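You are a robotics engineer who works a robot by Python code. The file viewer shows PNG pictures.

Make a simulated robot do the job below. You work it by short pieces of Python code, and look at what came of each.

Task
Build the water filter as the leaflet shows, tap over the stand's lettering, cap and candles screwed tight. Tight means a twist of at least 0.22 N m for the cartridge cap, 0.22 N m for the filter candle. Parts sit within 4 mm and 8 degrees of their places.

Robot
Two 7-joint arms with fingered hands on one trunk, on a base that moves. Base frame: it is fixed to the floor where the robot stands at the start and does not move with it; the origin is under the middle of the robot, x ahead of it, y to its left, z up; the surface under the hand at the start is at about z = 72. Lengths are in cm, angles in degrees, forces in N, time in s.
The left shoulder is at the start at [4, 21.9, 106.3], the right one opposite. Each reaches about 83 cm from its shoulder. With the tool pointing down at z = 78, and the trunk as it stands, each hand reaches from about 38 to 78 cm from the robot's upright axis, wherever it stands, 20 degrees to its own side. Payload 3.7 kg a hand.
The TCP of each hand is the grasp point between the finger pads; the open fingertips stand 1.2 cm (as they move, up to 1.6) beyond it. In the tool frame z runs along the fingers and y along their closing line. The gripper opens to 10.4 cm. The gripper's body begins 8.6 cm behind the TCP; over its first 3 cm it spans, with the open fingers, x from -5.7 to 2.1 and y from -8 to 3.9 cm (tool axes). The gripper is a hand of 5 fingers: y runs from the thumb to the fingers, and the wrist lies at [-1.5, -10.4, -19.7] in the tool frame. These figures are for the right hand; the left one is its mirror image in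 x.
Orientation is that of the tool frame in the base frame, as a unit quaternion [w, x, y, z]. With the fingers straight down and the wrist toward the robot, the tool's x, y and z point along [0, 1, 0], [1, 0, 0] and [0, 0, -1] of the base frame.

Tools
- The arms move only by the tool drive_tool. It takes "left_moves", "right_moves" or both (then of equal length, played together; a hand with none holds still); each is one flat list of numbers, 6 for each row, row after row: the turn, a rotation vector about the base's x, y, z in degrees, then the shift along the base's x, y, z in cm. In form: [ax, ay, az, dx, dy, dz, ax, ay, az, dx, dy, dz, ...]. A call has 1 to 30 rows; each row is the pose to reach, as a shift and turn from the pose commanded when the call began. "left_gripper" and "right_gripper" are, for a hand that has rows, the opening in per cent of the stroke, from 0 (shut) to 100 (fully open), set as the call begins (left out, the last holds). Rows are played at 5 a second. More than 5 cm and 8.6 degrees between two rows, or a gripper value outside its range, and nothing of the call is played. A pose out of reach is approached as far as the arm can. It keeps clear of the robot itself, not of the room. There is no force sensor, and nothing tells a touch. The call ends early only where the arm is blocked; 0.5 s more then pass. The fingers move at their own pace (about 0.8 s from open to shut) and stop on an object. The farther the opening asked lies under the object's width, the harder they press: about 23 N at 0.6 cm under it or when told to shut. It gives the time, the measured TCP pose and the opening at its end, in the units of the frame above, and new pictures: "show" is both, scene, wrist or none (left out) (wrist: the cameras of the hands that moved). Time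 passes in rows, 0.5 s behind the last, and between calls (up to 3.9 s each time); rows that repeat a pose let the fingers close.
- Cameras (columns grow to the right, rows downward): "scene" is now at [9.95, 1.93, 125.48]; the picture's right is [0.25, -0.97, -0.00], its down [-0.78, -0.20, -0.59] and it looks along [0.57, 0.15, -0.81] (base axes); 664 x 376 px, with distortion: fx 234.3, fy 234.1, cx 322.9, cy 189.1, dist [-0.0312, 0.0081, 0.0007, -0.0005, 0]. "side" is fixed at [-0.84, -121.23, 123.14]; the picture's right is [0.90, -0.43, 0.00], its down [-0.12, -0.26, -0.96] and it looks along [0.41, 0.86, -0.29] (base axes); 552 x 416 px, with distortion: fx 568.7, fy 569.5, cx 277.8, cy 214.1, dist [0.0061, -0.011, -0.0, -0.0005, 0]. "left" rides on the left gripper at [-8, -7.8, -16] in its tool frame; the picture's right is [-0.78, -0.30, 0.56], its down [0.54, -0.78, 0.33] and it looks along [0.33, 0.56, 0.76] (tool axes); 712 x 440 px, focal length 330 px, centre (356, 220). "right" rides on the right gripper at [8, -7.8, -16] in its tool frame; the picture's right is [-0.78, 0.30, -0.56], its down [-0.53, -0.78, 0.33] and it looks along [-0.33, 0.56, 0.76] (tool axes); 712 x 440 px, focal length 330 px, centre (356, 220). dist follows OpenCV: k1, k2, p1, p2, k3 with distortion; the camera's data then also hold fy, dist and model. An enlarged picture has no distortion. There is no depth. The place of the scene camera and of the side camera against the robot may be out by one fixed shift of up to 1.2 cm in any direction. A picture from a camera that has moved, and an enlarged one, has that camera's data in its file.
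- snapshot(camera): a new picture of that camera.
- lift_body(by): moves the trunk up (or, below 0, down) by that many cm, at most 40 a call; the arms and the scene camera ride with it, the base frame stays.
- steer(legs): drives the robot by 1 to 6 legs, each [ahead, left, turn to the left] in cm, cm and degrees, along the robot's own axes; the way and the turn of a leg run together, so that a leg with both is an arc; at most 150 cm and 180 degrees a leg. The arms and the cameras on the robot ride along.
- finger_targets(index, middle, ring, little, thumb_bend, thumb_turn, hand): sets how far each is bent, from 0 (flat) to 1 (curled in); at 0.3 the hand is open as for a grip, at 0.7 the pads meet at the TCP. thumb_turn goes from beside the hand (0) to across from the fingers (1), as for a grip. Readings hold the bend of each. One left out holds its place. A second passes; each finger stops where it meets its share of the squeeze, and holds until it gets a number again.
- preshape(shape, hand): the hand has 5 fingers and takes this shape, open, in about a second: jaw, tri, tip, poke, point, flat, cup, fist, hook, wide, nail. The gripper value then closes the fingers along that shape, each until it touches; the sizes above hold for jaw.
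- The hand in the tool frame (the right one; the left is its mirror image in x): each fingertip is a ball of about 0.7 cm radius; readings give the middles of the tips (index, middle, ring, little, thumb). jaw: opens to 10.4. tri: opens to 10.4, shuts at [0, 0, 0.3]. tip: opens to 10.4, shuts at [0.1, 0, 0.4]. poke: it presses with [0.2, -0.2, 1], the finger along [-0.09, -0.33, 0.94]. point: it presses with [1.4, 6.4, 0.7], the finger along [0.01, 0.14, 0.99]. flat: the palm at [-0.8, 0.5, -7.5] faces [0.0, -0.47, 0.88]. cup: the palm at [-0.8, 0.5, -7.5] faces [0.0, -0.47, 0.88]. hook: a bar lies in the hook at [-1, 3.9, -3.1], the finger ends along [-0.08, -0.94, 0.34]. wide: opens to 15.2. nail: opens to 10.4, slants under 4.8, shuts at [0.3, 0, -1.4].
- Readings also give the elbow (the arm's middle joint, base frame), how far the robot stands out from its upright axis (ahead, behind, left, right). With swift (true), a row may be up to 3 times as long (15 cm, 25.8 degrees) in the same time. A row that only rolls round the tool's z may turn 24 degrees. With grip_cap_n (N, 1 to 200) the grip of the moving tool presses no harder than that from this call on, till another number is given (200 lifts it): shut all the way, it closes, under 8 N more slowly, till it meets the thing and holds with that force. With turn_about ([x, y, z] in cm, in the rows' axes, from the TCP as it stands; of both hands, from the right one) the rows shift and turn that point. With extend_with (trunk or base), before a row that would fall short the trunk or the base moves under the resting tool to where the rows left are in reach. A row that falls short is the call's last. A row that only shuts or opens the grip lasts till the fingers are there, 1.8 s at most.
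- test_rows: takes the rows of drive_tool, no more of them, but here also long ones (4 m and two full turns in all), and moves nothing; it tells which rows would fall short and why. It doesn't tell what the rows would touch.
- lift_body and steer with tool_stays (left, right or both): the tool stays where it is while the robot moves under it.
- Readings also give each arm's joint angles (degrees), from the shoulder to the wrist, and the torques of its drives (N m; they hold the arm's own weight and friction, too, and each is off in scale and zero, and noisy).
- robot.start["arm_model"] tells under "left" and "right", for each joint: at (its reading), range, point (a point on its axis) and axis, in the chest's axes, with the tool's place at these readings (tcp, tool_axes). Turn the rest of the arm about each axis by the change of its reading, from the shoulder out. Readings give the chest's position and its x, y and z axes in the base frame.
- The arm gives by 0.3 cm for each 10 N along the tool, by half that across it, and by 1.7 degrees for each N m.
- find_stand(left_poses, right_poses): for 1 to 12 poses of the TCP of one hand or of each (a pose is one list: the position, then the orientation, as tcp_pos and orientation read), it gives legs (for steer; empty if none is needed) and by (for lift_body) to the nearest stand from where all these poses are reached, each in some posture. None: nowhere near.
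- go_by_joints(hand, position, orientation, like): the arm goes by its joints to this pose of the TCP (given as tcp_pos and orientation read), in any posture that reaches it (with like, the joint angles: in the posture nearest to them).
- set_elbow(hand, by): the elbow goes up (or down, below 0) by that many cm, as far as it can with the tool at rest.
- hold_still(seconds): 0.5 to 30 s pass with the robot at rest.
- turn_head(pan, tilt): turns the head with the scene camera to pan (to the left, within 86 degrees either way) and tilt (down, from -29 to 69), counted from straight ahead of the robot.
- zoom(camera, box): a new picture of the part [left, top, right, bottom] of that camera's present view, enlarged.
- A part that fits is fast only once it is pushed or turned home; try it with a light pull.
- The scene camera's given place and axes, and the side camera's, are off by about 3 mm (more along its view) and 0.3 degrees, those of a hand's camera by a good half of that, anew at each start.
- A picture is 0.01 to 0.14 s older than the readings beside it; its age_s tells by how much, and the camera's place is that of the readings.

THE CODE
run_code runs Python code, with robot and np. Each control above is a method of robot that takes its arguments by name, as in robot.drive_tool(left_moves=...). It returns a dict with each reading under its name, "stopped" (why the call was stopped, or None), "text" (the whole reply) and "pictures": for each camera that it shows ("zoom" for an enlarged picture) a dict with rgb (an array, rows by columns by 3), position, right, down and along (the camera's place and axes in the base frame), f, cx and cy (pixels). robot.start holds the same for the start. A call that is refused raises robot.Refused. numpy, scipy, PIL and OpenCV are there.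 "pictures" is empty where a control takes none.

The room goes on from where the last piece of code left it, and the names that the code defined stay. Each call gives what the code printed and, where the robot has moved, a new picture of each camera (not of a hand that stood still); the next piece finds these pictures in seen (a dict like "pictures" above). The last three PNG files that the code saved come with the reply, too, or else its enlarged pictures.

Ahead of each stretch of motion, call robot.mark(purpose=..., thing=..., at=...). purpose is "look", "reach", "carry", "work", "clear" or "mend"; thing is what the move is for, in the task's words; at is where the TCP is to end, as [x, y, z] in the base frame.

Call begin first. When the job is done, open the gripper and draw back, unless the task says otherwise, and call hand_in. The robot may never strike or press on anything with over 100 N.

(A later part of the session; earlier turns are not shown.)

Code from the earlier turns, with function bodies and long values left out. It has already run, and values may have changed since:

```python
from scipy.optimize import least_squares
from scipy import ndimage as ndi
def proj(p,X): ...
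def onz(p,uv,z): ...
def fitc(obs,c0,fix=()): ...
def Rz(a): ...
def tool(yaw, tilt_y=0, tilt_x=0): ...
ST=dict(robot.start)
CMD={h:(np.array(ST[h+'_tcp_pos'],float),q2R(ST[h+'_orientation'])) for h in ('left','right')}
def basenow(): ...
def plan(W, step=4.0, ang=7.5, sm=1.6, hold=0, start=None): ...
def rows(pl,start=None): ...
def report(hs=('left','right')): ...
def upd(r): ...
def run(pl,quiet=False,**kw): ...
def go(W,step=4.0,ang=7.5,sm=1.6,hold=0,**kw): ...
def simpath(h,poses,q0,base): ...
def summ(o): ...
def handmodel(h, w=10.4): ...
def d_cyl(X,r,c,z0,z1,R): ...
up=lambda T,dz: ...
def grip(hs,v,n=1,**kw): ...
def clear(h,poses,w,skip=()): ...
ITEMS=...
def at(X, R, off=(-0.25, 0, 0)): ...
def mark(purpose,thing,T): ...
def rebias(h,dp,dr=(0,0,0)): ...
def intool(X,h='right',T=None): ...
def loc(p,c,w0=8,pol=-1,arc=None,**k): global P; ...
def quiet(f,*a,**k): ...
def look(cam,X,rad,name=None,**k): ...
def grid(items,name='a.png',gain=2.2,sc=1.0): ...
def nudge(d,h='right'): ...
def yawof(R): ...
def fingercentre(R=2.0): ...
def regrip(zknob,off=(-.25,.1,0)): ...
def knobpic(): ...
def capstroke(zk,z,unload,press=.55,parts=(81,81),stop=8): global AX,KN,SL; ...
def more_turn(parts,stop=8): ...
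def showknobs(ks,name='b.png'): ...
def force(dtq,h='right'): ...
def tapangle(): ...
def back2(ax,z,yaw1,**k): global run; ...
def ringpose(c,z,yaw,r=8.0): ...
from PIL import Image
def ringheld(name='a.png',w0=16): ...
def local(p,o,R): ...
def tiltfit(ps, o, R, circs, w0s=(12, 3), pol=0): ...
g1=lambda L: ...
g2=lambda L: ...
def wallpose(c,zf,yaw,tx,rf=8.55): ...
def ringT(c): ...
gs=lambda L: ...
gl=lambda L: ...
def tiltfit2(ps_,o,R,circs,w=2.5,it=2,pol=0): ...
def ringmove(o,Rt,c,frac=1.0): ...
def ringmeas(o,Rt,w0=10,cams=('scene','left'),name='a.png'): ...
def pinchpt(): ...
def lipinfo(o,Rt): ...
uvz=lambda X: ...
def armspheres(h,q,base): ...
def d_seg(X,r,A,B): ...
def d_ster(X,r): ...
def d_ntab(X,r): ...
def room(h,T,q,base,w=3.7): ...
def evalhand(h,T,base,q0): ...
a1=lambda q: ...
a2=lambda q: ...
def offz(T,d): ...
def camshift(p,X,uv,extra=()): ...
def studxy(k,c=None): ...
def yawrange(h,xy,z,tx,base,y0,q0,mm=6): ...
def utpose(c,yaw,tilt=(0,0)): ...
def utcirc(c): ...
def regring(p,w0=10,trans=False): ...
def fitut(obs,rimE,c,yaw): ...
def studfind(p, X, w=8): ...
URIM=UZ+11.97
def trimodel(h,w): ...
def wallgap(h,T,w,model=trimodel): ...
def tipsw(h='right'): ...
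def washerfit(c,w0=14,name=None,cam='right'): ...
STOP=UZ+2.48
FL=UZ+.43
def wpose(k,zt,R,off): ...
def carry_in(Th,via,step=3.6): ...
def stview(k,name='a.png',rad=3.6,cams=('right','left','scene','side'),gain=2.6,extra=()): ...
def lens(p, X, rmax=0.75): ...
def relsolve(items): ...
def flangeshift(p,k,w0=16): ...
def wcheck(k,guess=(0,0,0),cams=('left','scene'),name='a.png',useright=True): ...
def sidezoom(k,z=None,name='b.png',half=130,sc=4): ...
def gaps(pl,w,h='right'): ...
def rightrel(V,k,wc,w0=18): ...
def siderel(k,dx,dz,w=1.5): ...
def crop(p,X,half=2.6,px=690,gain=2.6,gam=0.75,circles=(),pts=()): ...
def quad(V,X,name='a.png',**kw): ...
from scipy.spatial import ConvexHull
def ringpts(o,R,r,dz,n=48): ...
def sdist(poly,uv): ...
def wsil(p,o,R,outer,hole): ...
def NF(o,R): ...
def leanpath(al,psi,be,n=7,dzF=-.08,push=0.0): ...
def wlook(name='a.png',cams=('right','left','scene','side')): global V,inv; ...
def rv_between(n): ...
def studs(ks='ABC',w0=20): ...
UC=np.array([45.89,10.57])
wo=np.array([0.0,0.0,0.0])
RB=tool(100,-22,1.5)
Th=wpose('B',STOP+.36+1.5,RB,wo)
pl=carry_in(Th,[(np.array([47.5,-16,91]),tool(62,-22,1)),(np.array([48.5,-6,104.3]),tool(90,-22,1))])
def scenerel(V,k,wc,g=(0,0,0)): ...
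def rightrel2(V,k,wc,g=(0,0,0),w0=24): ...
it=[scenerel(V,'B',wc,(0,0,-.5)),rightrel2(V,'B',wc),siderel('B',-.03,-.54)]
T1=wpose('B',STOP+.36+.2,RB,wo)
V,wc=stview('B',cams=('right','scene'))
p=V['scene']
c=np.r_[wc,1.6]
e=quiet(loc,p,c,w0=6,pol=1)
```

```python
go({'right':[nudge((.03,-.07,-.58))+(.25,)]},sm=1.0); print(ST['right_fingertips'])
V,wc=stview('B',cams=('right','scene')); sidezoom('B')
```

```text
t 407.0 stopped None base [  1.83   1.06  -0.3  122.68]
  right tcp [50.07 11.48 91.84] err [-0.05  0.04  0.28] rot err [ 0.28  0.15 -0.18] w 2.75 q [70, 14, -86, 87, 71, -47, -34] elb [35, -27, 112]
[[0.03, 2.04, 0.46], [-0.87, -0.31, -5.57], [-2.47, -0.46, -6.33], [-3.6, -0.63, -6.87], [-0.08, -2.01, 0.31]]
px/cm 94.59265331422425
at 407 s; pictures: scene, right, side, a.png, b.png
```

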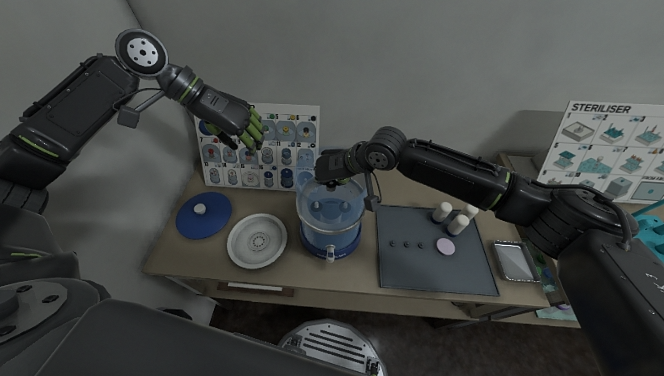

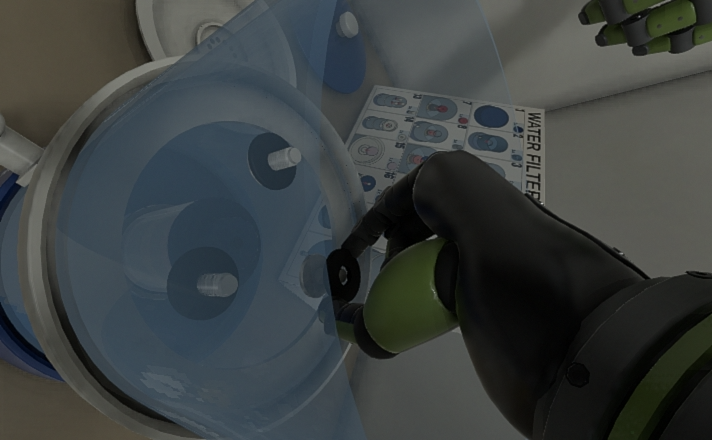

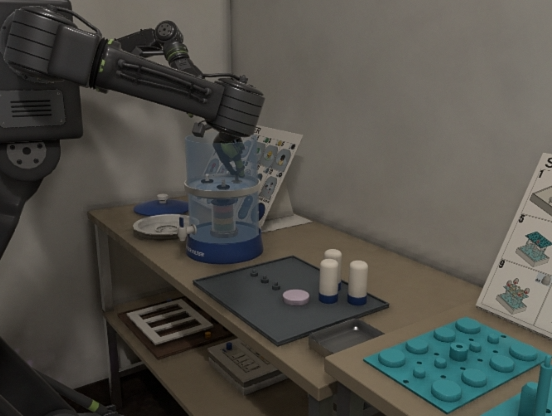

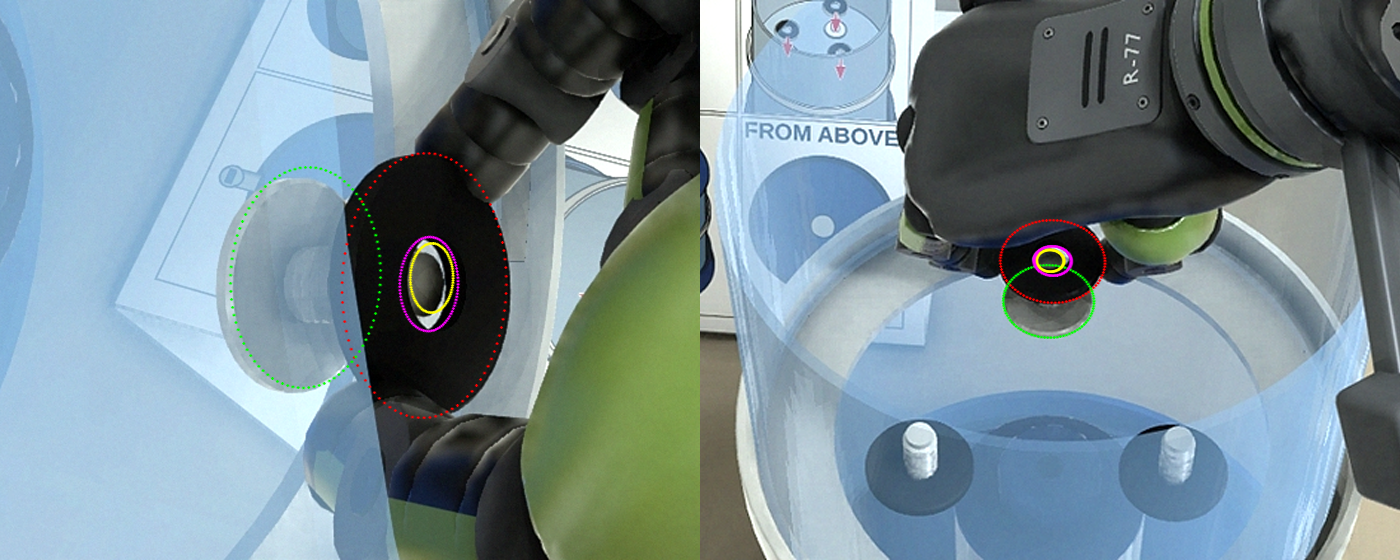

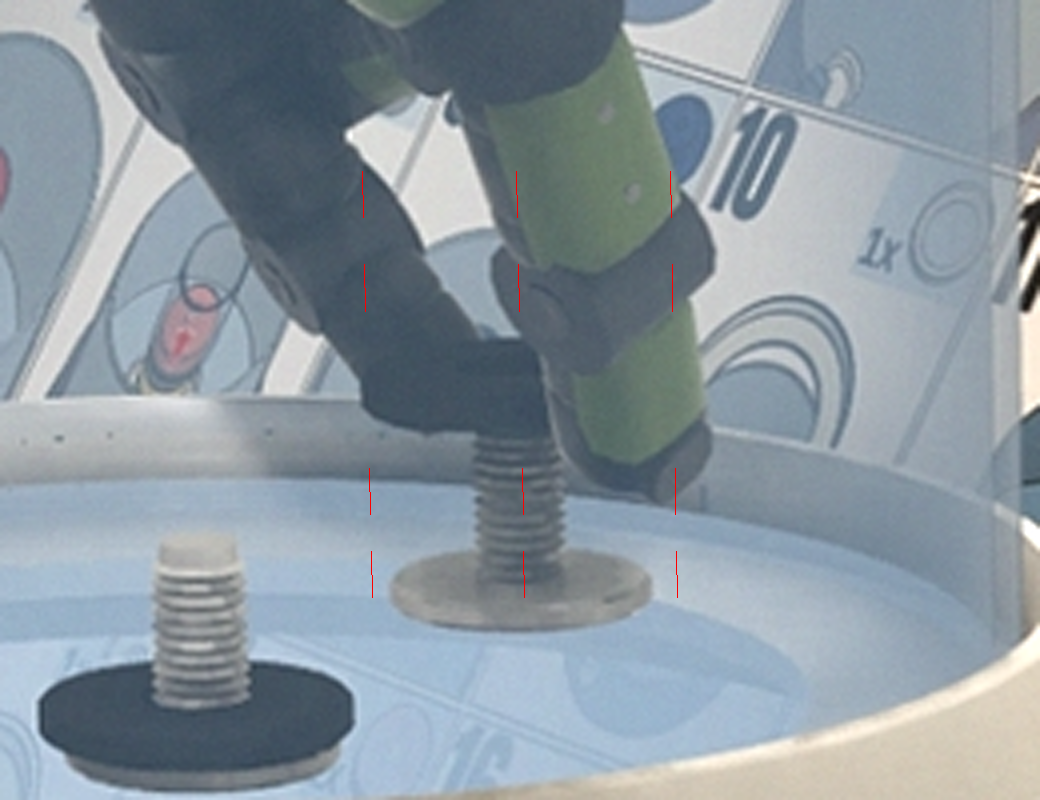

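```python
Xs=np.r_[studxy('B',UC),STOP]; V={c:look(c,Xs,2.2) for c in ('right','scene','left','side')}
inv=quad(V,Xs,half=2.1,gain=2.6,gam=.6)
```

```text
at 407 s; pictures: a.png
```

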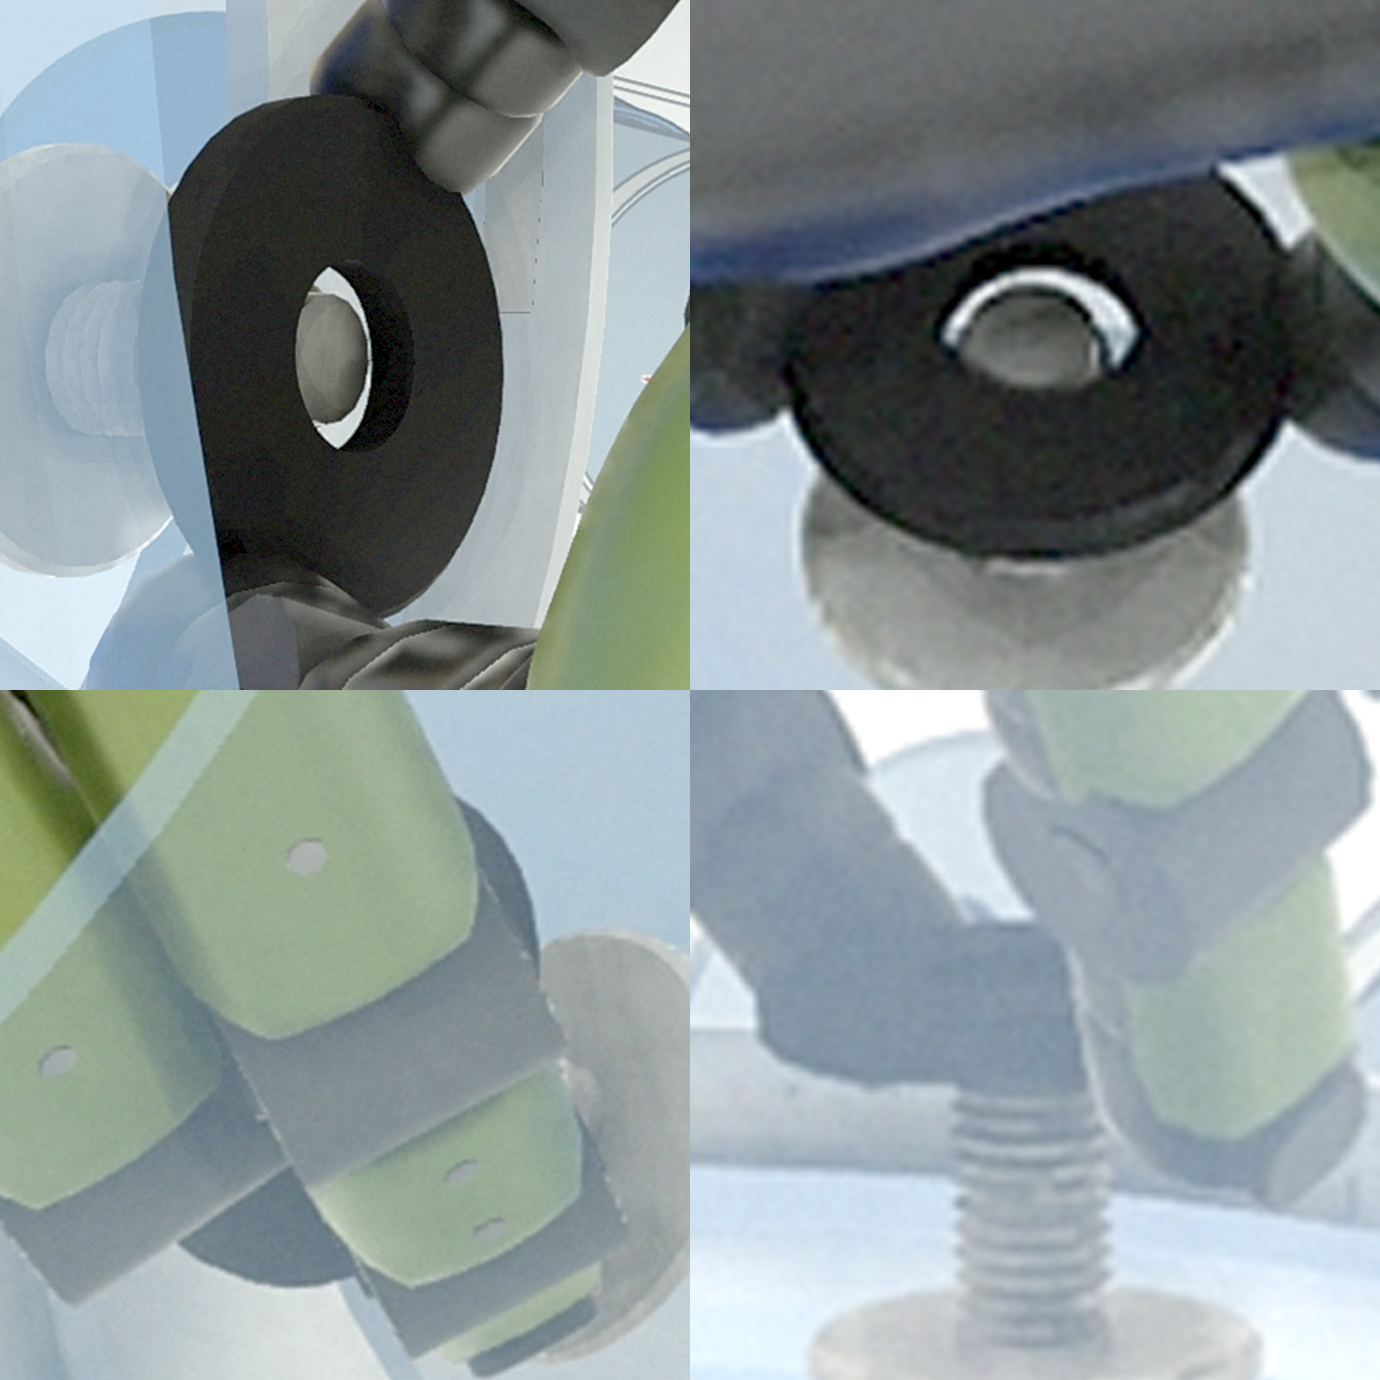

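```python
go({'right':[nudge((-.04,.07,-.45))+(.2,)]},sm=1.0); print(ST['right_fingertips'])
V={c:look(c,Xs,2.2) for c in ('right','side')}
inv=quad(V,Xs,half=2.1,gain=2.6,gam=.6)
```

```text
t 408.0 stopped None base [  1.87   1.05  -0.3  122.99]
  right tcp [50.2  11.44 91.34] err [ 0.12 -0.07  0.23] rot err [ 0.28  0.15 -0.18] w 2.69 q [70, 14, -87, 87, 71, -46, -35] elb [35, -27, 113]
[[0.03, 2.04, 0.46], [-0.87, -0.31, -5.57], [-2.47, -0.46, -6.33], [-3.6, -0.63, -6.87], [0.05, -2.12, 0.32]]
at 408 s; pictures: scene, right, side, a.png
```

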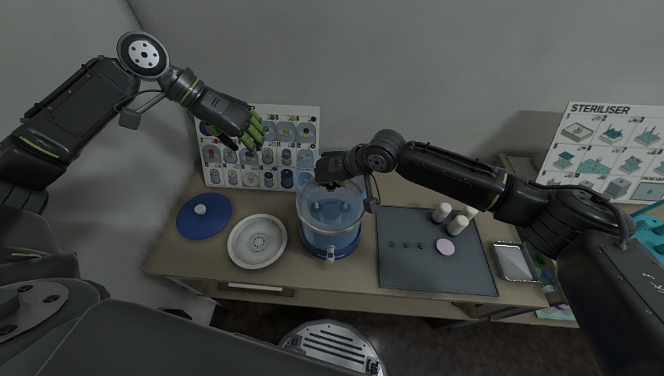

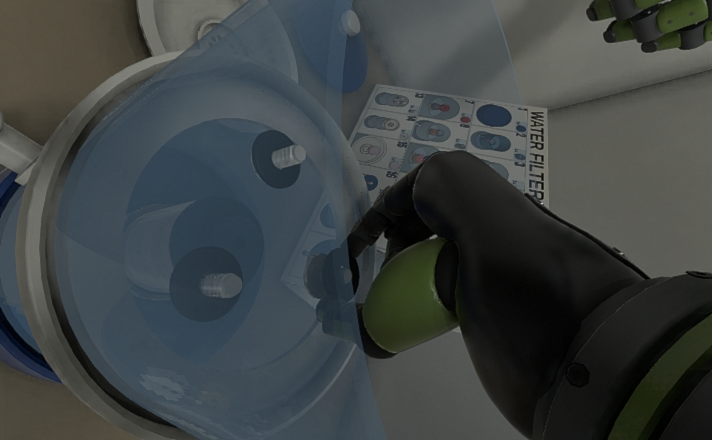

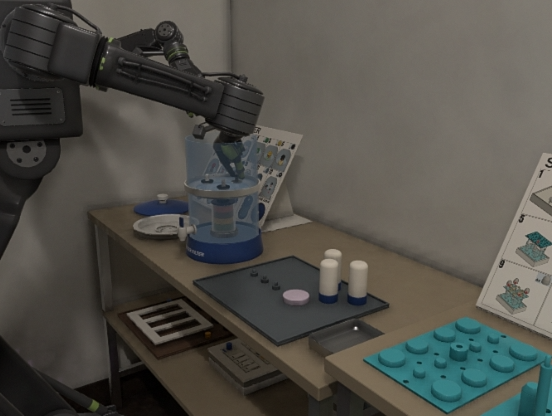

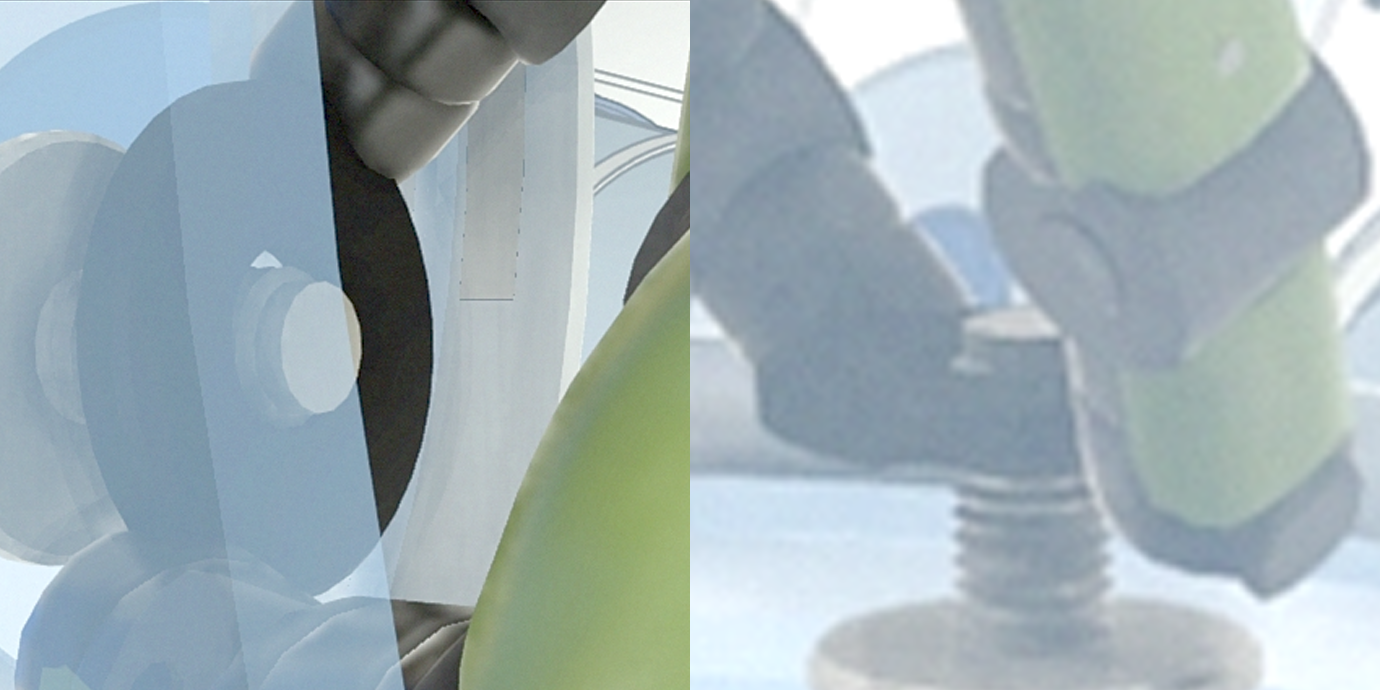

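```python
go({'right':[nudge((0,0,-.6))+(.35,)]},sm=1.0,quiet=True)
mark('clear','washer',up(CMD['right'],13)); run({'right':[CMD['right']]*2},right_gripper=37,quiet=True)
V={c:look(c,Xs,3) for c in ('right','side')}; inv=quad(V,Xs-[0,0,1],half=3,gain=2.6,gam=.7)
pd=look('side',np.r_[57,-27,77],6); ps=look('scene',np.r_[57,-27,77],9)
def candcirc(xy,z0=72.72): return [np.r_[xy,z0,1.9],np.r_[xy,z0+1.5,1.9],np.r_[xy,z0+7.5,1.8],np.r_[xy,z0+8.55,.8]]
cc=sum([candcirc(ITEMS[k][0]) for k in ('c1','c2','c3')],[]); grid([(pd,cc,[]),(ps,cc,[])],sc=2,gain=1.7,name='b.png')
```

```text
at 410 s; pictures: scene, right, side, a.png, b.png
```

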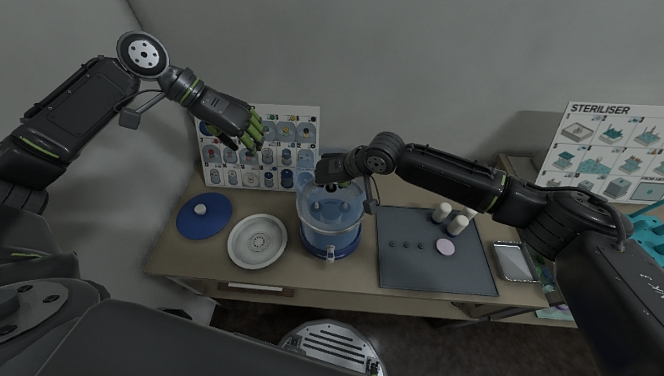

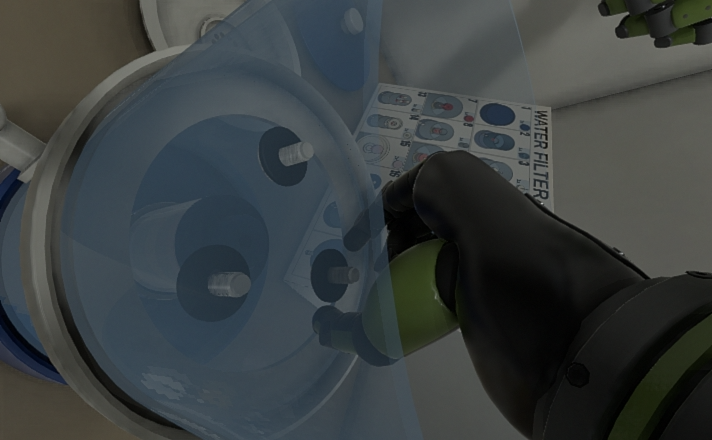

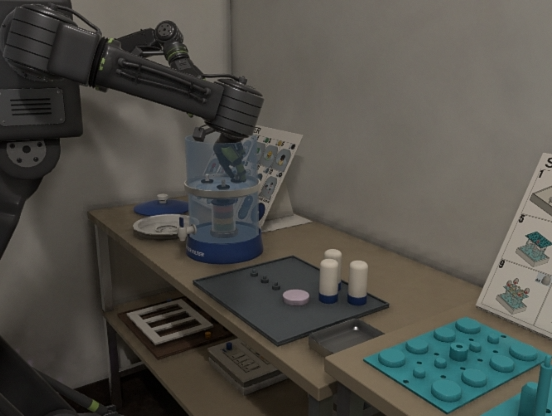

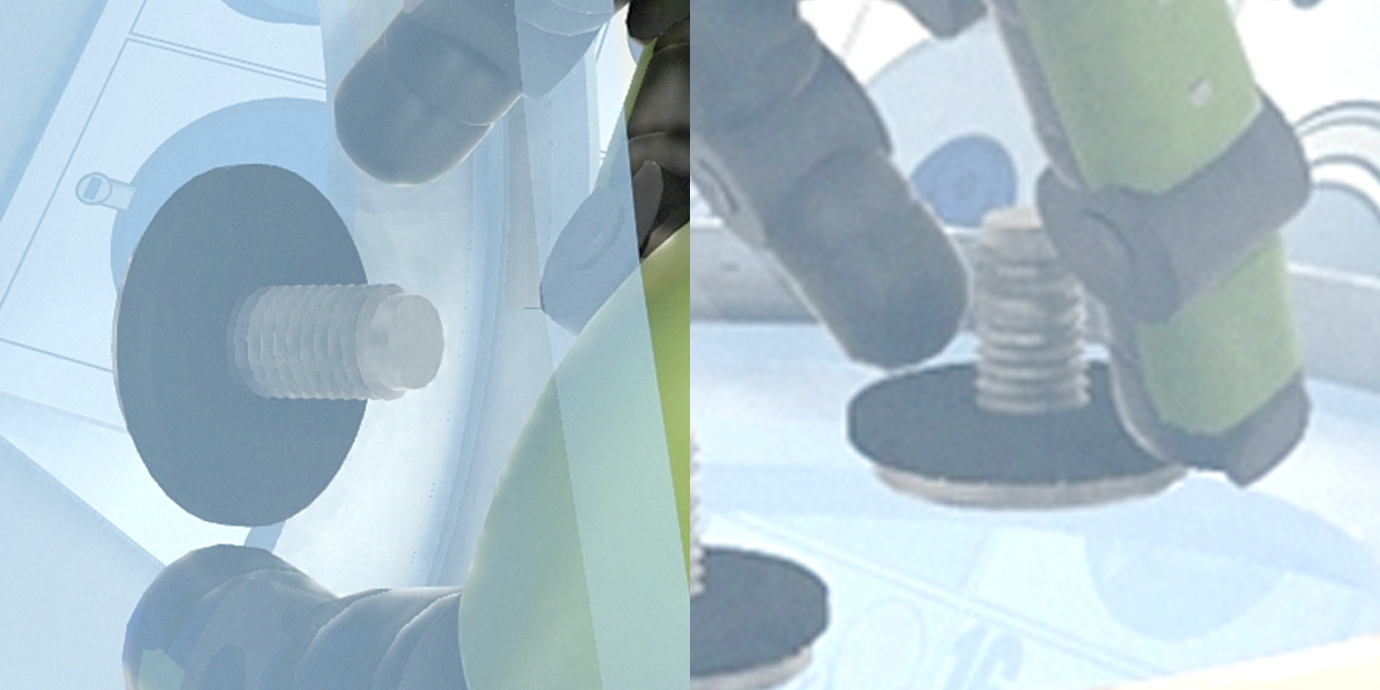

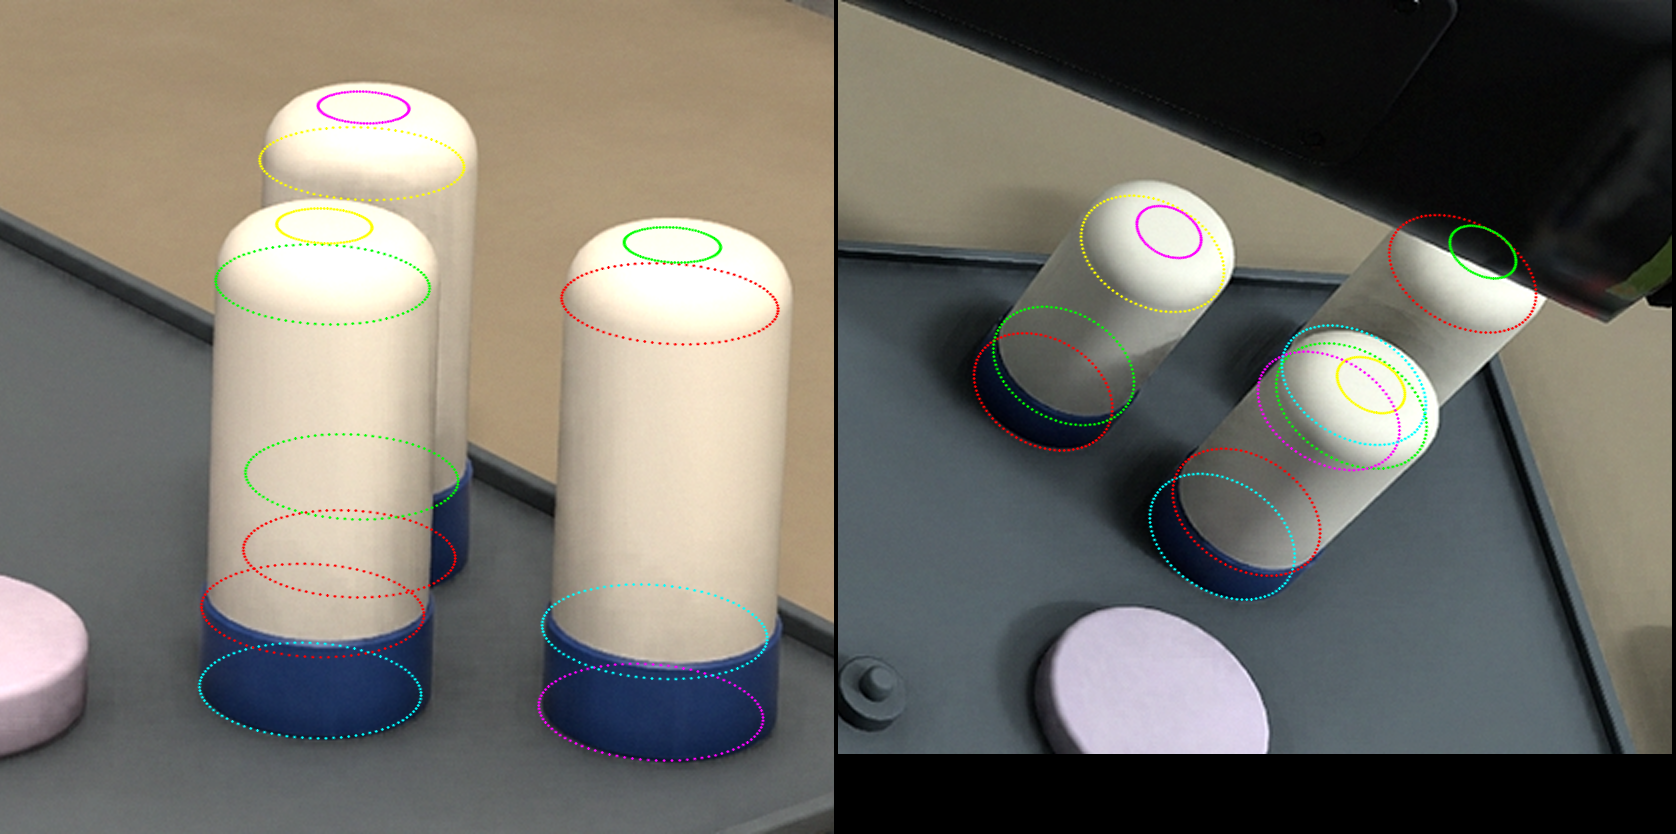

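```python
def candpts(o,R=np.eye(3),H=8.7,rb=1.87,rf=1.1,rc=1.98,hc=1.7,part='all'):
    L=[]
    if part in ('all','collar'): L+=[ringpts(o,R,rc,0.03),ringpts(o,R,rc,hc)]
    if part in ('all','body'): L+=[ringpts(o,R,rb,hc)]+[ringpts(o,R,rb-rf+rf*np.cos(a),H-rf+rf*np.sin(a)) for a in np.linspace(0,np.pi/2,7)]
    return np.vstack(L)
d2=lambda L:(np.array(L,float)+[136,0])/2; s2=lambda L:(np.array(L,float)+[248-836,0])/2
ob=[('c3',pd,'body',d2([(678,218),(563,300),(792,300),(553,600),(778,600),(590,243),(765,243)])),('c3',pd,'collar',d2([(546,630),(782,640),(660,761),(543,700),(777,715)])),
    ('c2',pd,'body',d2([(328,199),(217,290),(438,290),(245,222),(412,225),(209,570),(430,570)])),('c2',pd,'collar',d2([(203,610),(433,620),(315,738),(200,685),(430,695)])),
    ('c1',pd,'body',d2([(370,82),(264,165),(477,165),(290,105),(452,108),(469,430)])),('c1',pd,'collar',d2([(472,475),(469,550)])),
    ('c1',ps,'body',s2([(1143,180),(1234,255),(1085,220),(1205,200),(1010,305),(1160,360)])),('c1',ps,'collar',s2([(975,375),(1060,450),(1110,420)])),
    ('c2',ps,'body',s2([(1340,330),(1438,410),(1285,360),(1200,445),(1350,520)])),('c2',ps,'collar',s2([(1150,520),(1240,600),(1290,572)])),
    ('c3',ps,'body',s2([(1380,240),(1310,315),(1530,315),(1470,375)]))]
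def f(v):
    xy={'c1':v[0:2],'c2':v[2:4],'c3':v[4:6]}
    return np.concatenate([sdist(proj(p,candpts(np.r_[xy[k],72.72],H=v[6],rb=v[7],rf=v[8],rc=v[9],part=pt)),uv) for k,p,pt,uv in ob])
s_=least_squares(f,np.r_[ITEMS['c1'][0],ITEMS['c2'][0],ITEMS['c3'][0],8.7,1.87,1.1,1.98],loss='soft_l1'); print(s_.x,np.sqrt(np.mean(s_.fun**2)))
CH,CR,CF,CC=s_.x[6:]
for i,k in enumerate(('c1','c2','c3')): ITEMS[k]=(s_.x[2*i:2*i+2],72.72+CH,CR)
ITEMS.pop('w3',None); report()
Image.new('RGB',(8,8)).save('n.png')
```

```text
[ 58.16 -23.35  54.57 -27.99  59.5  -31.18   8.63   1.88   0.99   1.97] 0.9527403525592755
t 410.3 stopped None base [  1.86   1.04  -0.3  122.99]
  left tcp [ 44.68  30.95 105.23] err [ 0.15  0.32 -0.07] rot err [ 0. -0.  0.] w 3.04 q [50, 69, -36, 104, 109, -82, -67] elb [16, 52, 116]
  right tcp [50.24 11.36 90.87] err [ 0.16 -0.15  0.36] rot err [ 0.28  0.15 -0.18] w 3.86 q [70, 14, -87, 86, 71, -46, -35] elb [35, -27, 112]
at 410 s; pictures: n.png
```

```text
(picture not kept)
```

```python
def cmodel(h='right',d=0.0):
    # three-finger shape round a candle; d: how far each tip is opened beyond the grip
    e=.3+d; S=[]
    def chain(P_,rs,n=4):
        for (a,b),(ra,rb) in zip(zip(P_,P_[1:]),zip(rs,rs[1:])):
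            for t in np.linspace(0,1,n): S.append(np.r_[np.array(a)*(1-t)+np.array(b)*t,ra*(1-t)+rb*t])
    chain([(.9,1.85+e,.42),(.95,2.77+.9*e,-.55),(1.05,3.5+.5*e,-3.1),(1.2,3.1,-7.3)],[.7,.78,.82,1.1])
    chain([(-.9,1.83+e,.4),(-.9,3.3+.9*e,-.7),(-.85,4.55+.5*e,-3.1),(-.8,3.1,-7.8)],[.7,.78,.82,1.1])
    chain([(0,-2.0-e,.3),(0,-3.05-.75*e,-2.0),(0,-3.4-.4*e,-5.2),(0,-3.3,-8.8)],[.75,.85,1.1,1.5])
    chain([(-2.7,2.8,-8),(-2.6,1.9,-3.8),(-2.5,-.4,-4.4),(-2.5,-.6,-5.6)],[1.1,.82,.8,.7])
    chain([(-4.6,2.2,-8.2),(-4.3,1.5,-4.4),(-3.8,-.6,-4.9),(-3.6,-.8,-6.1)],[1.1,.82,.8,.7])
    S=np.vstack([np.array(S),handmodel('right',4)[60:]])
    if h=='left': S[:,0]*=-1
    return S
ZT=FL+.36+7.25
def cpose(xy,yaw,ty,tx,z=None,off=(0,0,.36)): return at(np.r_[xy,ZT if z is None else z],tool(yaw,ty,tx),off)
def cgap(h,T,k,others='',d=.45):
    S=cmodel(h,d); X=T[0]+S[:,:3]@T[1].T; r=S[:,3]; rho=np.linalg.norm(X[:,:2]-UC,axis=1); dz=np.maximum(0,X[:,2]-URIM)
    g=np.where(dz>0,np.hypot(np.maximum(np.abs(rho-8.65)-.15,0),dz),8.5-rho)-r; g=g.min()
    for o in others: g=min(g,d_cyl(X,r+1.0,studxy(o,UC),80,FL+.36+7.63,.88))
    return g
B=basenow()
def runs(h,k,ty,tx,others,lo,hi,m=.15):
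    ys=np.arange(lo,hi+1,5); ok=np.array([cgap(h,cpose(studxy(k,UC),y,ty,tx),k,others)>m for y in ys]); out=[]; i=0
    while i<len(ys):
        if ok[i]:
            j=i
            while j+1<len(ys) and ok[j+1]: j+=1
            out.append((int(ys[i]),int(ys[j]))); i=j
        i+=1
    return out
for k,h,others,lo,hi in (('C','right','',-60,165),('C','right','AB',-60,165),('A','right','BC',-60,165),('A','left','BC',-165,60),('B','right','',-60,165),('B','right','AC',-60,165)):
    res=[]
    for ty in (-20,-14,-8,0,8):
        for tx in (-30,-24,-12,-6,0,6,10,14):
            for a,b in runs(h,k,ty,tx,others,lo,hi): res.append((b-a,ty,tx,a,b))
    print(k,h,others,sorted(res,reverse=True)[:9]); print('    upright',[r for r in res if r[1]==0 and r[2] in (0,6)])
Image.new('RGB',(8,8)).save('n.png')
```

```text
C right  [(180, -8, 10, -20, 160), (170, -14, 14, -20, 150), (165, -8, 14, -5, 160), (155, -20, 14, -20, 135), (140, 0, 14, 25, 165), (140, 0, 10, 25, 165), (130, 8, 14, 35, 165), (125, 8, 10, 40, 165), (100, -14, 10, -25, 75)]
    upright [(15, 0, 0, 15, 30), (50, 0, 0, 115, 165), (25, 0, 6, 20, 45), (65, 0, 6, 100, 165)]
C right AB [(180, -8, 10, -20, 160), (140, 0, 10, 25, 165), (100, -14, 10, -25, 75), (95, -20, 10, -25, 70), (85, -20, 6, -30, 55), (80, -14, 6, -25, 55), (80, -20, 0, -40, 40), (75, -8, 6, -25, 50), (75, -20, -6, -50, 25)]
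    upright [(15, 0, 0, 15, 30), (50, 0, 0, 115, 165), (25, 0, 6, 20, 45), (65, 0, 6, 100, 165)]
A right BC [(110, 0, 10, -60, 50), (110, -8, -24, 55, 165), (105, -14, -24, 60, 165), (100, -8, 10, -60, 40), (90, 8, 6, -25, 65), (90, 8, -24, 40, 130), (85, 0, -24, 45, 130), (80, 8, 0, -10, 70), (80, 0, 6, -20, 60)]
    upright [(65, 0, 0, 0, 65), (80, 0, 6, -20, 60)]
A left BC [(180, 8, 10, -135, 45), (145, 0, 10, -145, 0), (95, -8, 6, -160, -65), (95, -14, 6, -160, -65), (95, -20, 6, -160, -65), (85, -14, 0, -165, -80), (85, -20, 0, -165, -80), (80, 0, 6, -150, -70), (80, -8, 0, -165, -85)]
    upright [(70, 0, 0, -160, -90), (10, 0, 0, 0, 10), (80, 0, 6, -150, -70), (25, 0, 6, -20, 5)]
B right  [(170, -14, -24, -60, 110), (165, -8, -24, -60, 105), (155, -8, -30, -60, 95), (150, -14, -30, -50, 100), (145, -20, -30, -45, 100), (130, 0, -30, -60, 70), (125, -20, -24, -15, 110), (100, 8, -30, -60, 40), (80, -20, 0, 80, 160)]
    upright [(5, 0, 0, -60, -55), (15, 0, 0, 135, 150), (25, 0, 6, 140, 165)]
B right AC [(170, -14, -24, -60, 110), (165, -8, -24, -60, 105), (125, -20, -24, -15, 110), (80, -20, 0, 80, 160), (75, -14, 0, 85, 160), (75, -20, 6, 90, 165), (75, -20, -6, 70, 145), (70, 8, -24, -60, 10), (70, 0, -24, -60, 10)]
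    upright [(5, 0, 0, -60, -55), (15, 0, 0, 135, 150), (25, 0, 6, 140, 165)]
at 410 s; pictures: n.png
```

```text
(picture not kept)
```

```python
rebias('right',(.1,-.08,.3)); T0=CMD['right']
Tc=cpose(ITEMS['c1'][0],25,2,-1,z=72.72+7.15); mark('reach','filter candle',Tc)
pl=plan({'right':[up(T0,2)+(2,),(np.r_[T0[0][:2]-[.6,0],104.0],T0[1]),(np.array([52,-7,103.5]),tool(68,-12)),up(Tc,13),up(Tc,5)+(3,)]},step=4)
g=gaps(pl,3.9); print(g,summ(simpath('right',pl['right'],ST['right_joint angles'],basenow())),clear('right',pl['right'][8:],3.9,skip=('tank',))); assert min(g)>.7
run(pl); r=robot.preshape(shape='tri',hand='right'); upd(r)
def candfit(p,o,R=np.eye(3),w=14,name=None,part='body'):
    # image shift that puts the model's outline on the strongest edges
    P2=proj(p,candpts(o,R,CH,CR,CF,CC,part=part)); h=ConvexHull(P2); V_=P2[h.vertices]; pts=[];nr=[]
    for a,b in zip(V_,np.roll(V_,-1,0)):
        L=np.linalg.norm(b-a); n=np.array([(b-a)[1],-(b-a)[0]])/L
        for t in np.arange(.5,max(1,L/4))/max(1,np.ceil(L/4)): pts.append(a+(b-a)*t); nr.append(n)
    pts=np.array(pts); nr=np.array(nr); im=ndi.gaussian_filter(p['rgb'].astype(float).sum(2),1.0); best=(-1e9,)
    S=lambda q:ndi.map_coordinates(im,[q[:,1]-.5,q[:,0]-.5],order=1,mode='nearest')
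    for du in np.arange(-w,w+.1,1):
        for dv in np.arange(-w,w+.1,1):
            q=pts+[du,dv]; g=S(q-nr*1.5)-S(q+nr*1.5); sc=(np.sign(g)*np.sqrt(np.abs(g))).sum()
            if sc>best[0]: best=(sc,du,dv)
    return np.array(best[1:])
o=np.r_[ITEMS['c1'][0],72.72]; pr=look('right',o+[0,0,5],7); d=candfit(pr,o); print(d, onz(pr,proj(pr,o+[0,0,7.5])+d,80.22)-o)
V={'right':pr,'scene':look('scene',np.r_[UC,90],8)}
grid([(pr,[np.r_[o[:2],80.35,1.88],np.r_[o[:2],72.75,1.97]],[]),(V['scene'],[np.r_[studxy(k,UC),FL+.36,1.6] for k in 'ABC'],[])],sc=1.6,gain=1.8)
```

```text
[1.1, 1.1, 1.7, 2.0, 3.1, 1.8, 1.7, 2.3, 5.3, 8.1, 10.6, 13.5, 16.7, 19.9, 20.8, 21.0, 20.4, 20.1, 20.1] err 0.00 margin 36 elbow 83..104 v -48..-32 z>109 {}
t 414.5 stopped None base [  1.81   1.04  -0.3  122.64]
  right tcp [ 58.05 -23.37  85.21] err [-0.11 -0.   -0.02] rot err [-0.01  0.14 -0.23] w 3.85 q [60, 50, -78, 84, 65, -39, 14] elb [24, -44, 112]
[ 6. -5.] [ 0.25 -0.01  7.5 ]
at 416 s; pictures: scene, right, side, a.png
```

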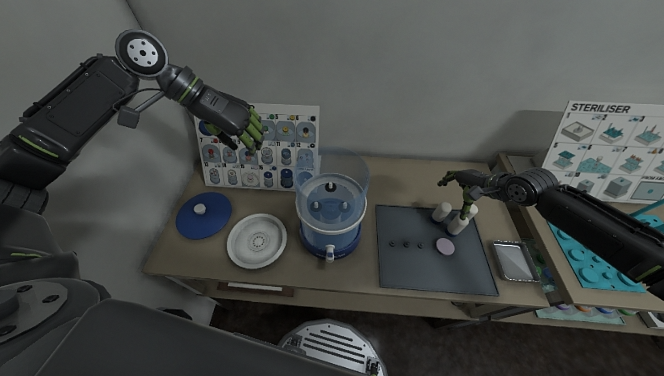

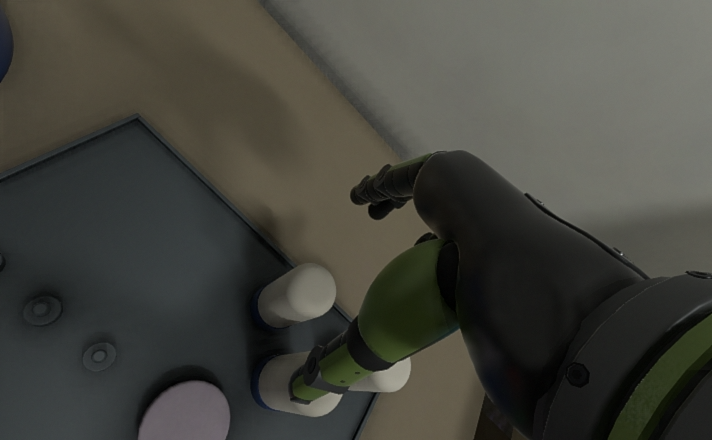

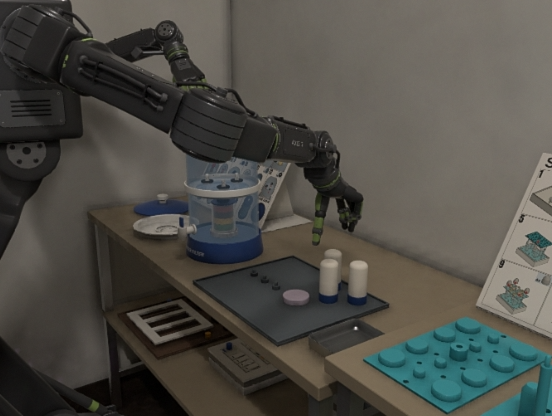

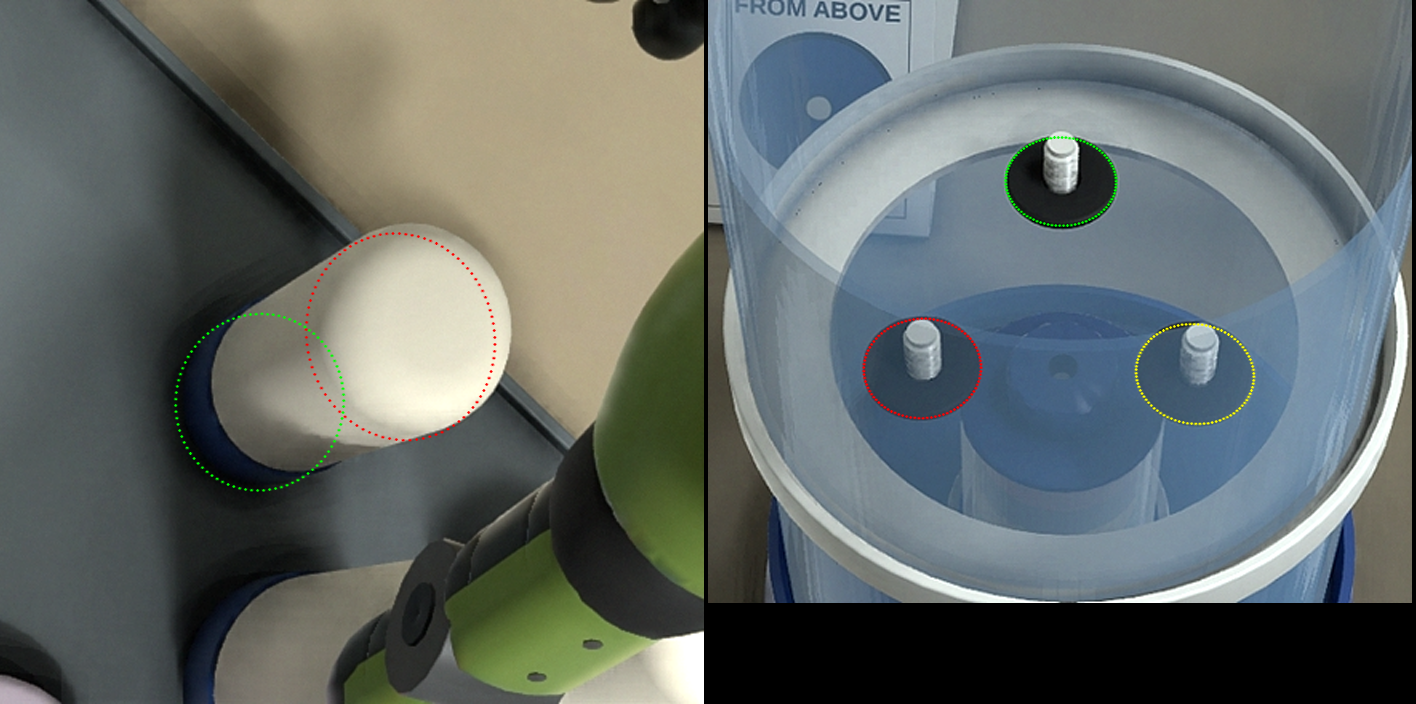

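```python
rebias('right',(-.2,0,0))
go({'right':[up(Tc,3.4)+(.7,),Tc+(1.3,)]},sm=1.2,right_gripper=48); print(ST['right_fingertips'])
pr=look('right',o+[0,0,5],6); d=candfit(pr,o); e=onz(pr,proj(pr,o+[0,0,7.2])+d,79.92); print(d,'candle in tool',intool(e))
pd=look('side',o+[0,0,6],6); inv=quad({'right':pr,'side':pd},o+[0,0,6],half=6,gain=1.8,gam=.9,pts=tipsw(),circles=[ringpts(o,np.eye(3),CR,7.63),ringpts(o,np.eye(3),CC,0)])
```

```text
t 417.4 stopped None base [  1.81   1.05  -0.3  122.59]
  right tcp [ 58.17 -23.29  80.22] err [ 0.01  0.08 -0.01] rot err [-0.17  0.11 -0.07] w 5.01 q [57, 47, -81, 78, 65, -33, 12] elb [25, -43, 110]
[[0.82, 3.19, 0.35], [-0.85, 3.22, 0.48], [-2.54, -0.74, -5.46], [-3.61, -0.81, -6.23], [-0.06, -3.24, 0.34]]
[ 1. -2.] candle in tool [-0.01  0.06  0.31]
at 417 s; pictures: scene, right, side, a.png
```

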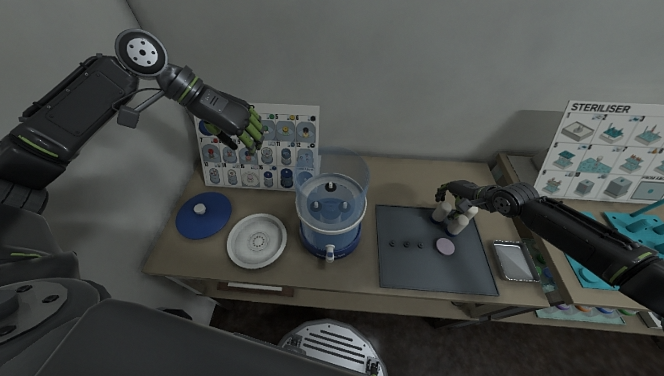

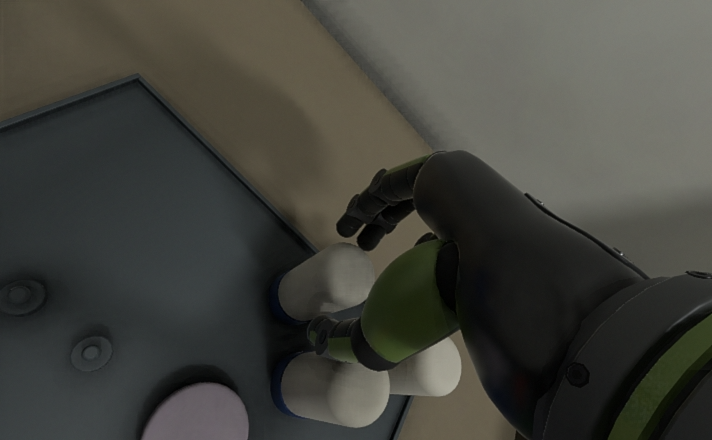

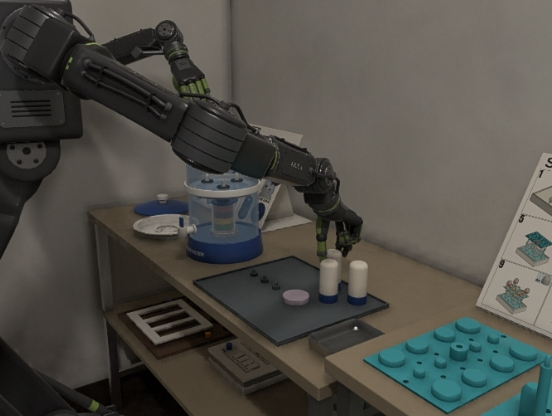

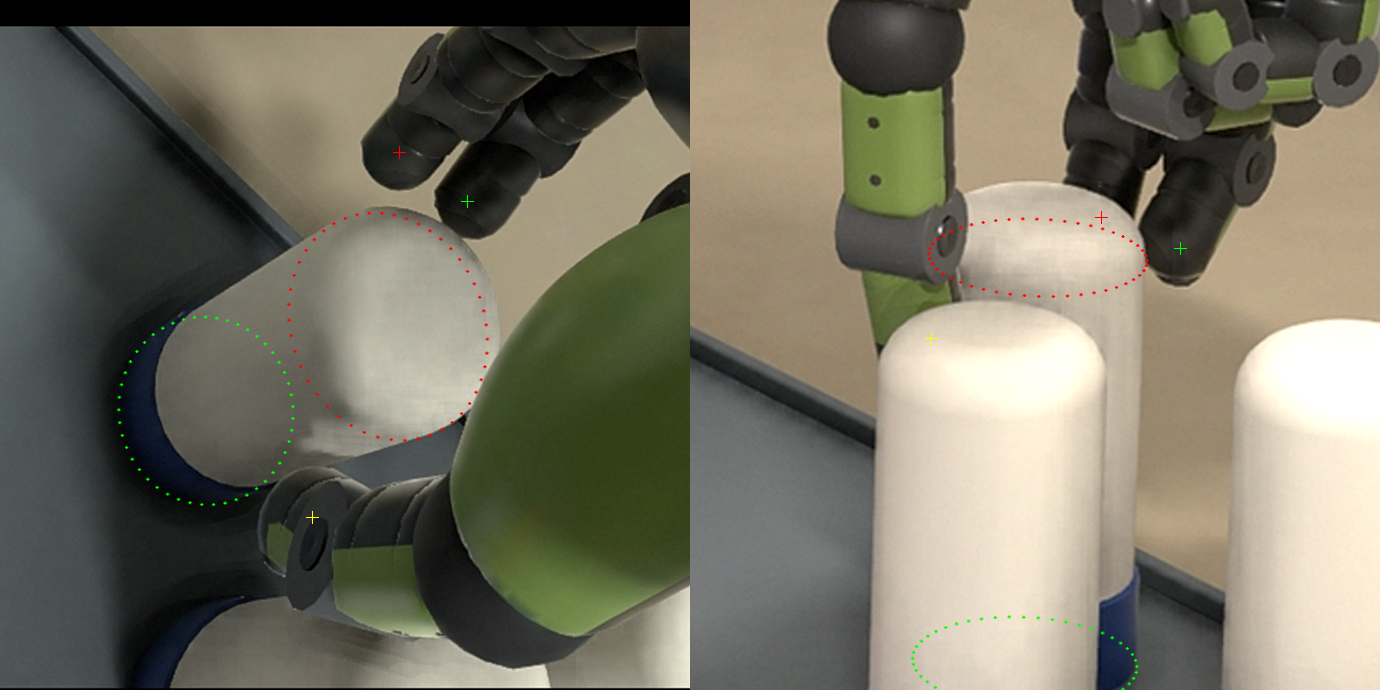

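```python
grip(['right'],0,grip_cap_n=200)
pr=look('right',o+[0,0,5],6); d=candfit(pr,o); e=onz(pr,proj(pr,o+[0,0,4])+d,76.72); print(d,e-o)
cb=intool(np.r_[e[:2],72.72]); Rcand=CMD['right'][1].T.copy(); Rg=CMD['right'][1].copy(); print('candle base in tool',cb)
def candT(xy,zb,yaw): return at(np.r_[xy,zb],Rz(yaw-yawof(Rg))@Rg,cb)
sC=studxy('C',UC); T0=CMD['right']
def candcarry(k,yaw,ymid,zh=STOP+.9):
    s=studxy(k,UC); T0=CMD['right']; p0=(T0[0]+T0[1]@cb)[:2]; y0=yawof(Rg); f=lambda t:y0+(yaw-y0)*t
    W=[up(T0,1.2)+(1.2,),candT(p0,83.0,f(.08)),candT(p0*.8+s*.2,97,f(.35)),candT(p0*.52+s*.48,103.0,f(.55)),candT(s,103.0,f(ymid)),candT(s,96,f(.97)),candT(s,zh,yaw)+(2.2,)]
    pl=plan({'right':W},step=4.0); g=[]
    for T in pl['right']:
        o=T[0]+T[1]@cb; X=np.array([o+[0,0,z] for z in (0,2,4,6,8)]); rho=np.linalg.norm(o[:2]-UC); dz=np.maximum(0,X[:,2]-URIM)
        g.append(round(float(np.hypot(max(abs(rho-8.65)-.15-1.97,0),dz).min()),1))
    print(len(g),'candle gap',g,summ(simpath('right',pl['right'],ST['right_joint angles'],basenow()))); return pl
pl=candcarry('C',148,.8)
print(robot.test_rows(**rows({'right':pl['right'][:30]}))['text'][:300]); print(cgap('right',candT(sC,FL+.36,148),'C'),cgap('right',candT(sC,FL+.36,118),'C'))
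Image.new('RGB',(8,8)).save('n.png')
```

```text
t 418.9 stopped None base [  1.82   1.05  -0.3  122.59]
  right tcp [ 58.17 -23.27  80.2 ] err [ 0.01  0.1  -0.03] rot err [-0.17  0.11 -0.07] w 2.91 q [57, 47, -81, 78, 65, -32, 12] elb [25, -43, 110]
  tips [[0.76, 2.13, 0.45], [-0.96, 2.11, 0.39], [-2.48, -0.73, -5.97], [-3.6, -0.78, -6.66], [0.02, -2.31, 0.29]]
[ 3. -1.] [ 0.09 -0.04  4.  ]
candle base in tool [-0.32 -0.06  7.5 ]
22 candle gap [25.4, 25.4, 25.4, 25.2, 24.2, 22.8, 21.4, 20.0, 18.1, 15.6, 12.9, 10.2, 7.0, 3.5, 1.9, 1.9, 2.2, 2.2, 2.2, 2.2, 2.2, 2.2] err 0.00 margin 19 elbow 60..85 v -48..-26 z>110
every row is in reach
right fingertips at the last pose, as now bent (base frame): [[42.5, 6.9, 99.6], [43.4, 8.4, 99.6], [46.8, 8.3, 105.9], [47.4, 9.2, 106.4], [46.6, 5.2, 99.6]]
1.1486203919653881 0.10117782390303787
at 419 s; pictures: scene, right, side, n.png
```

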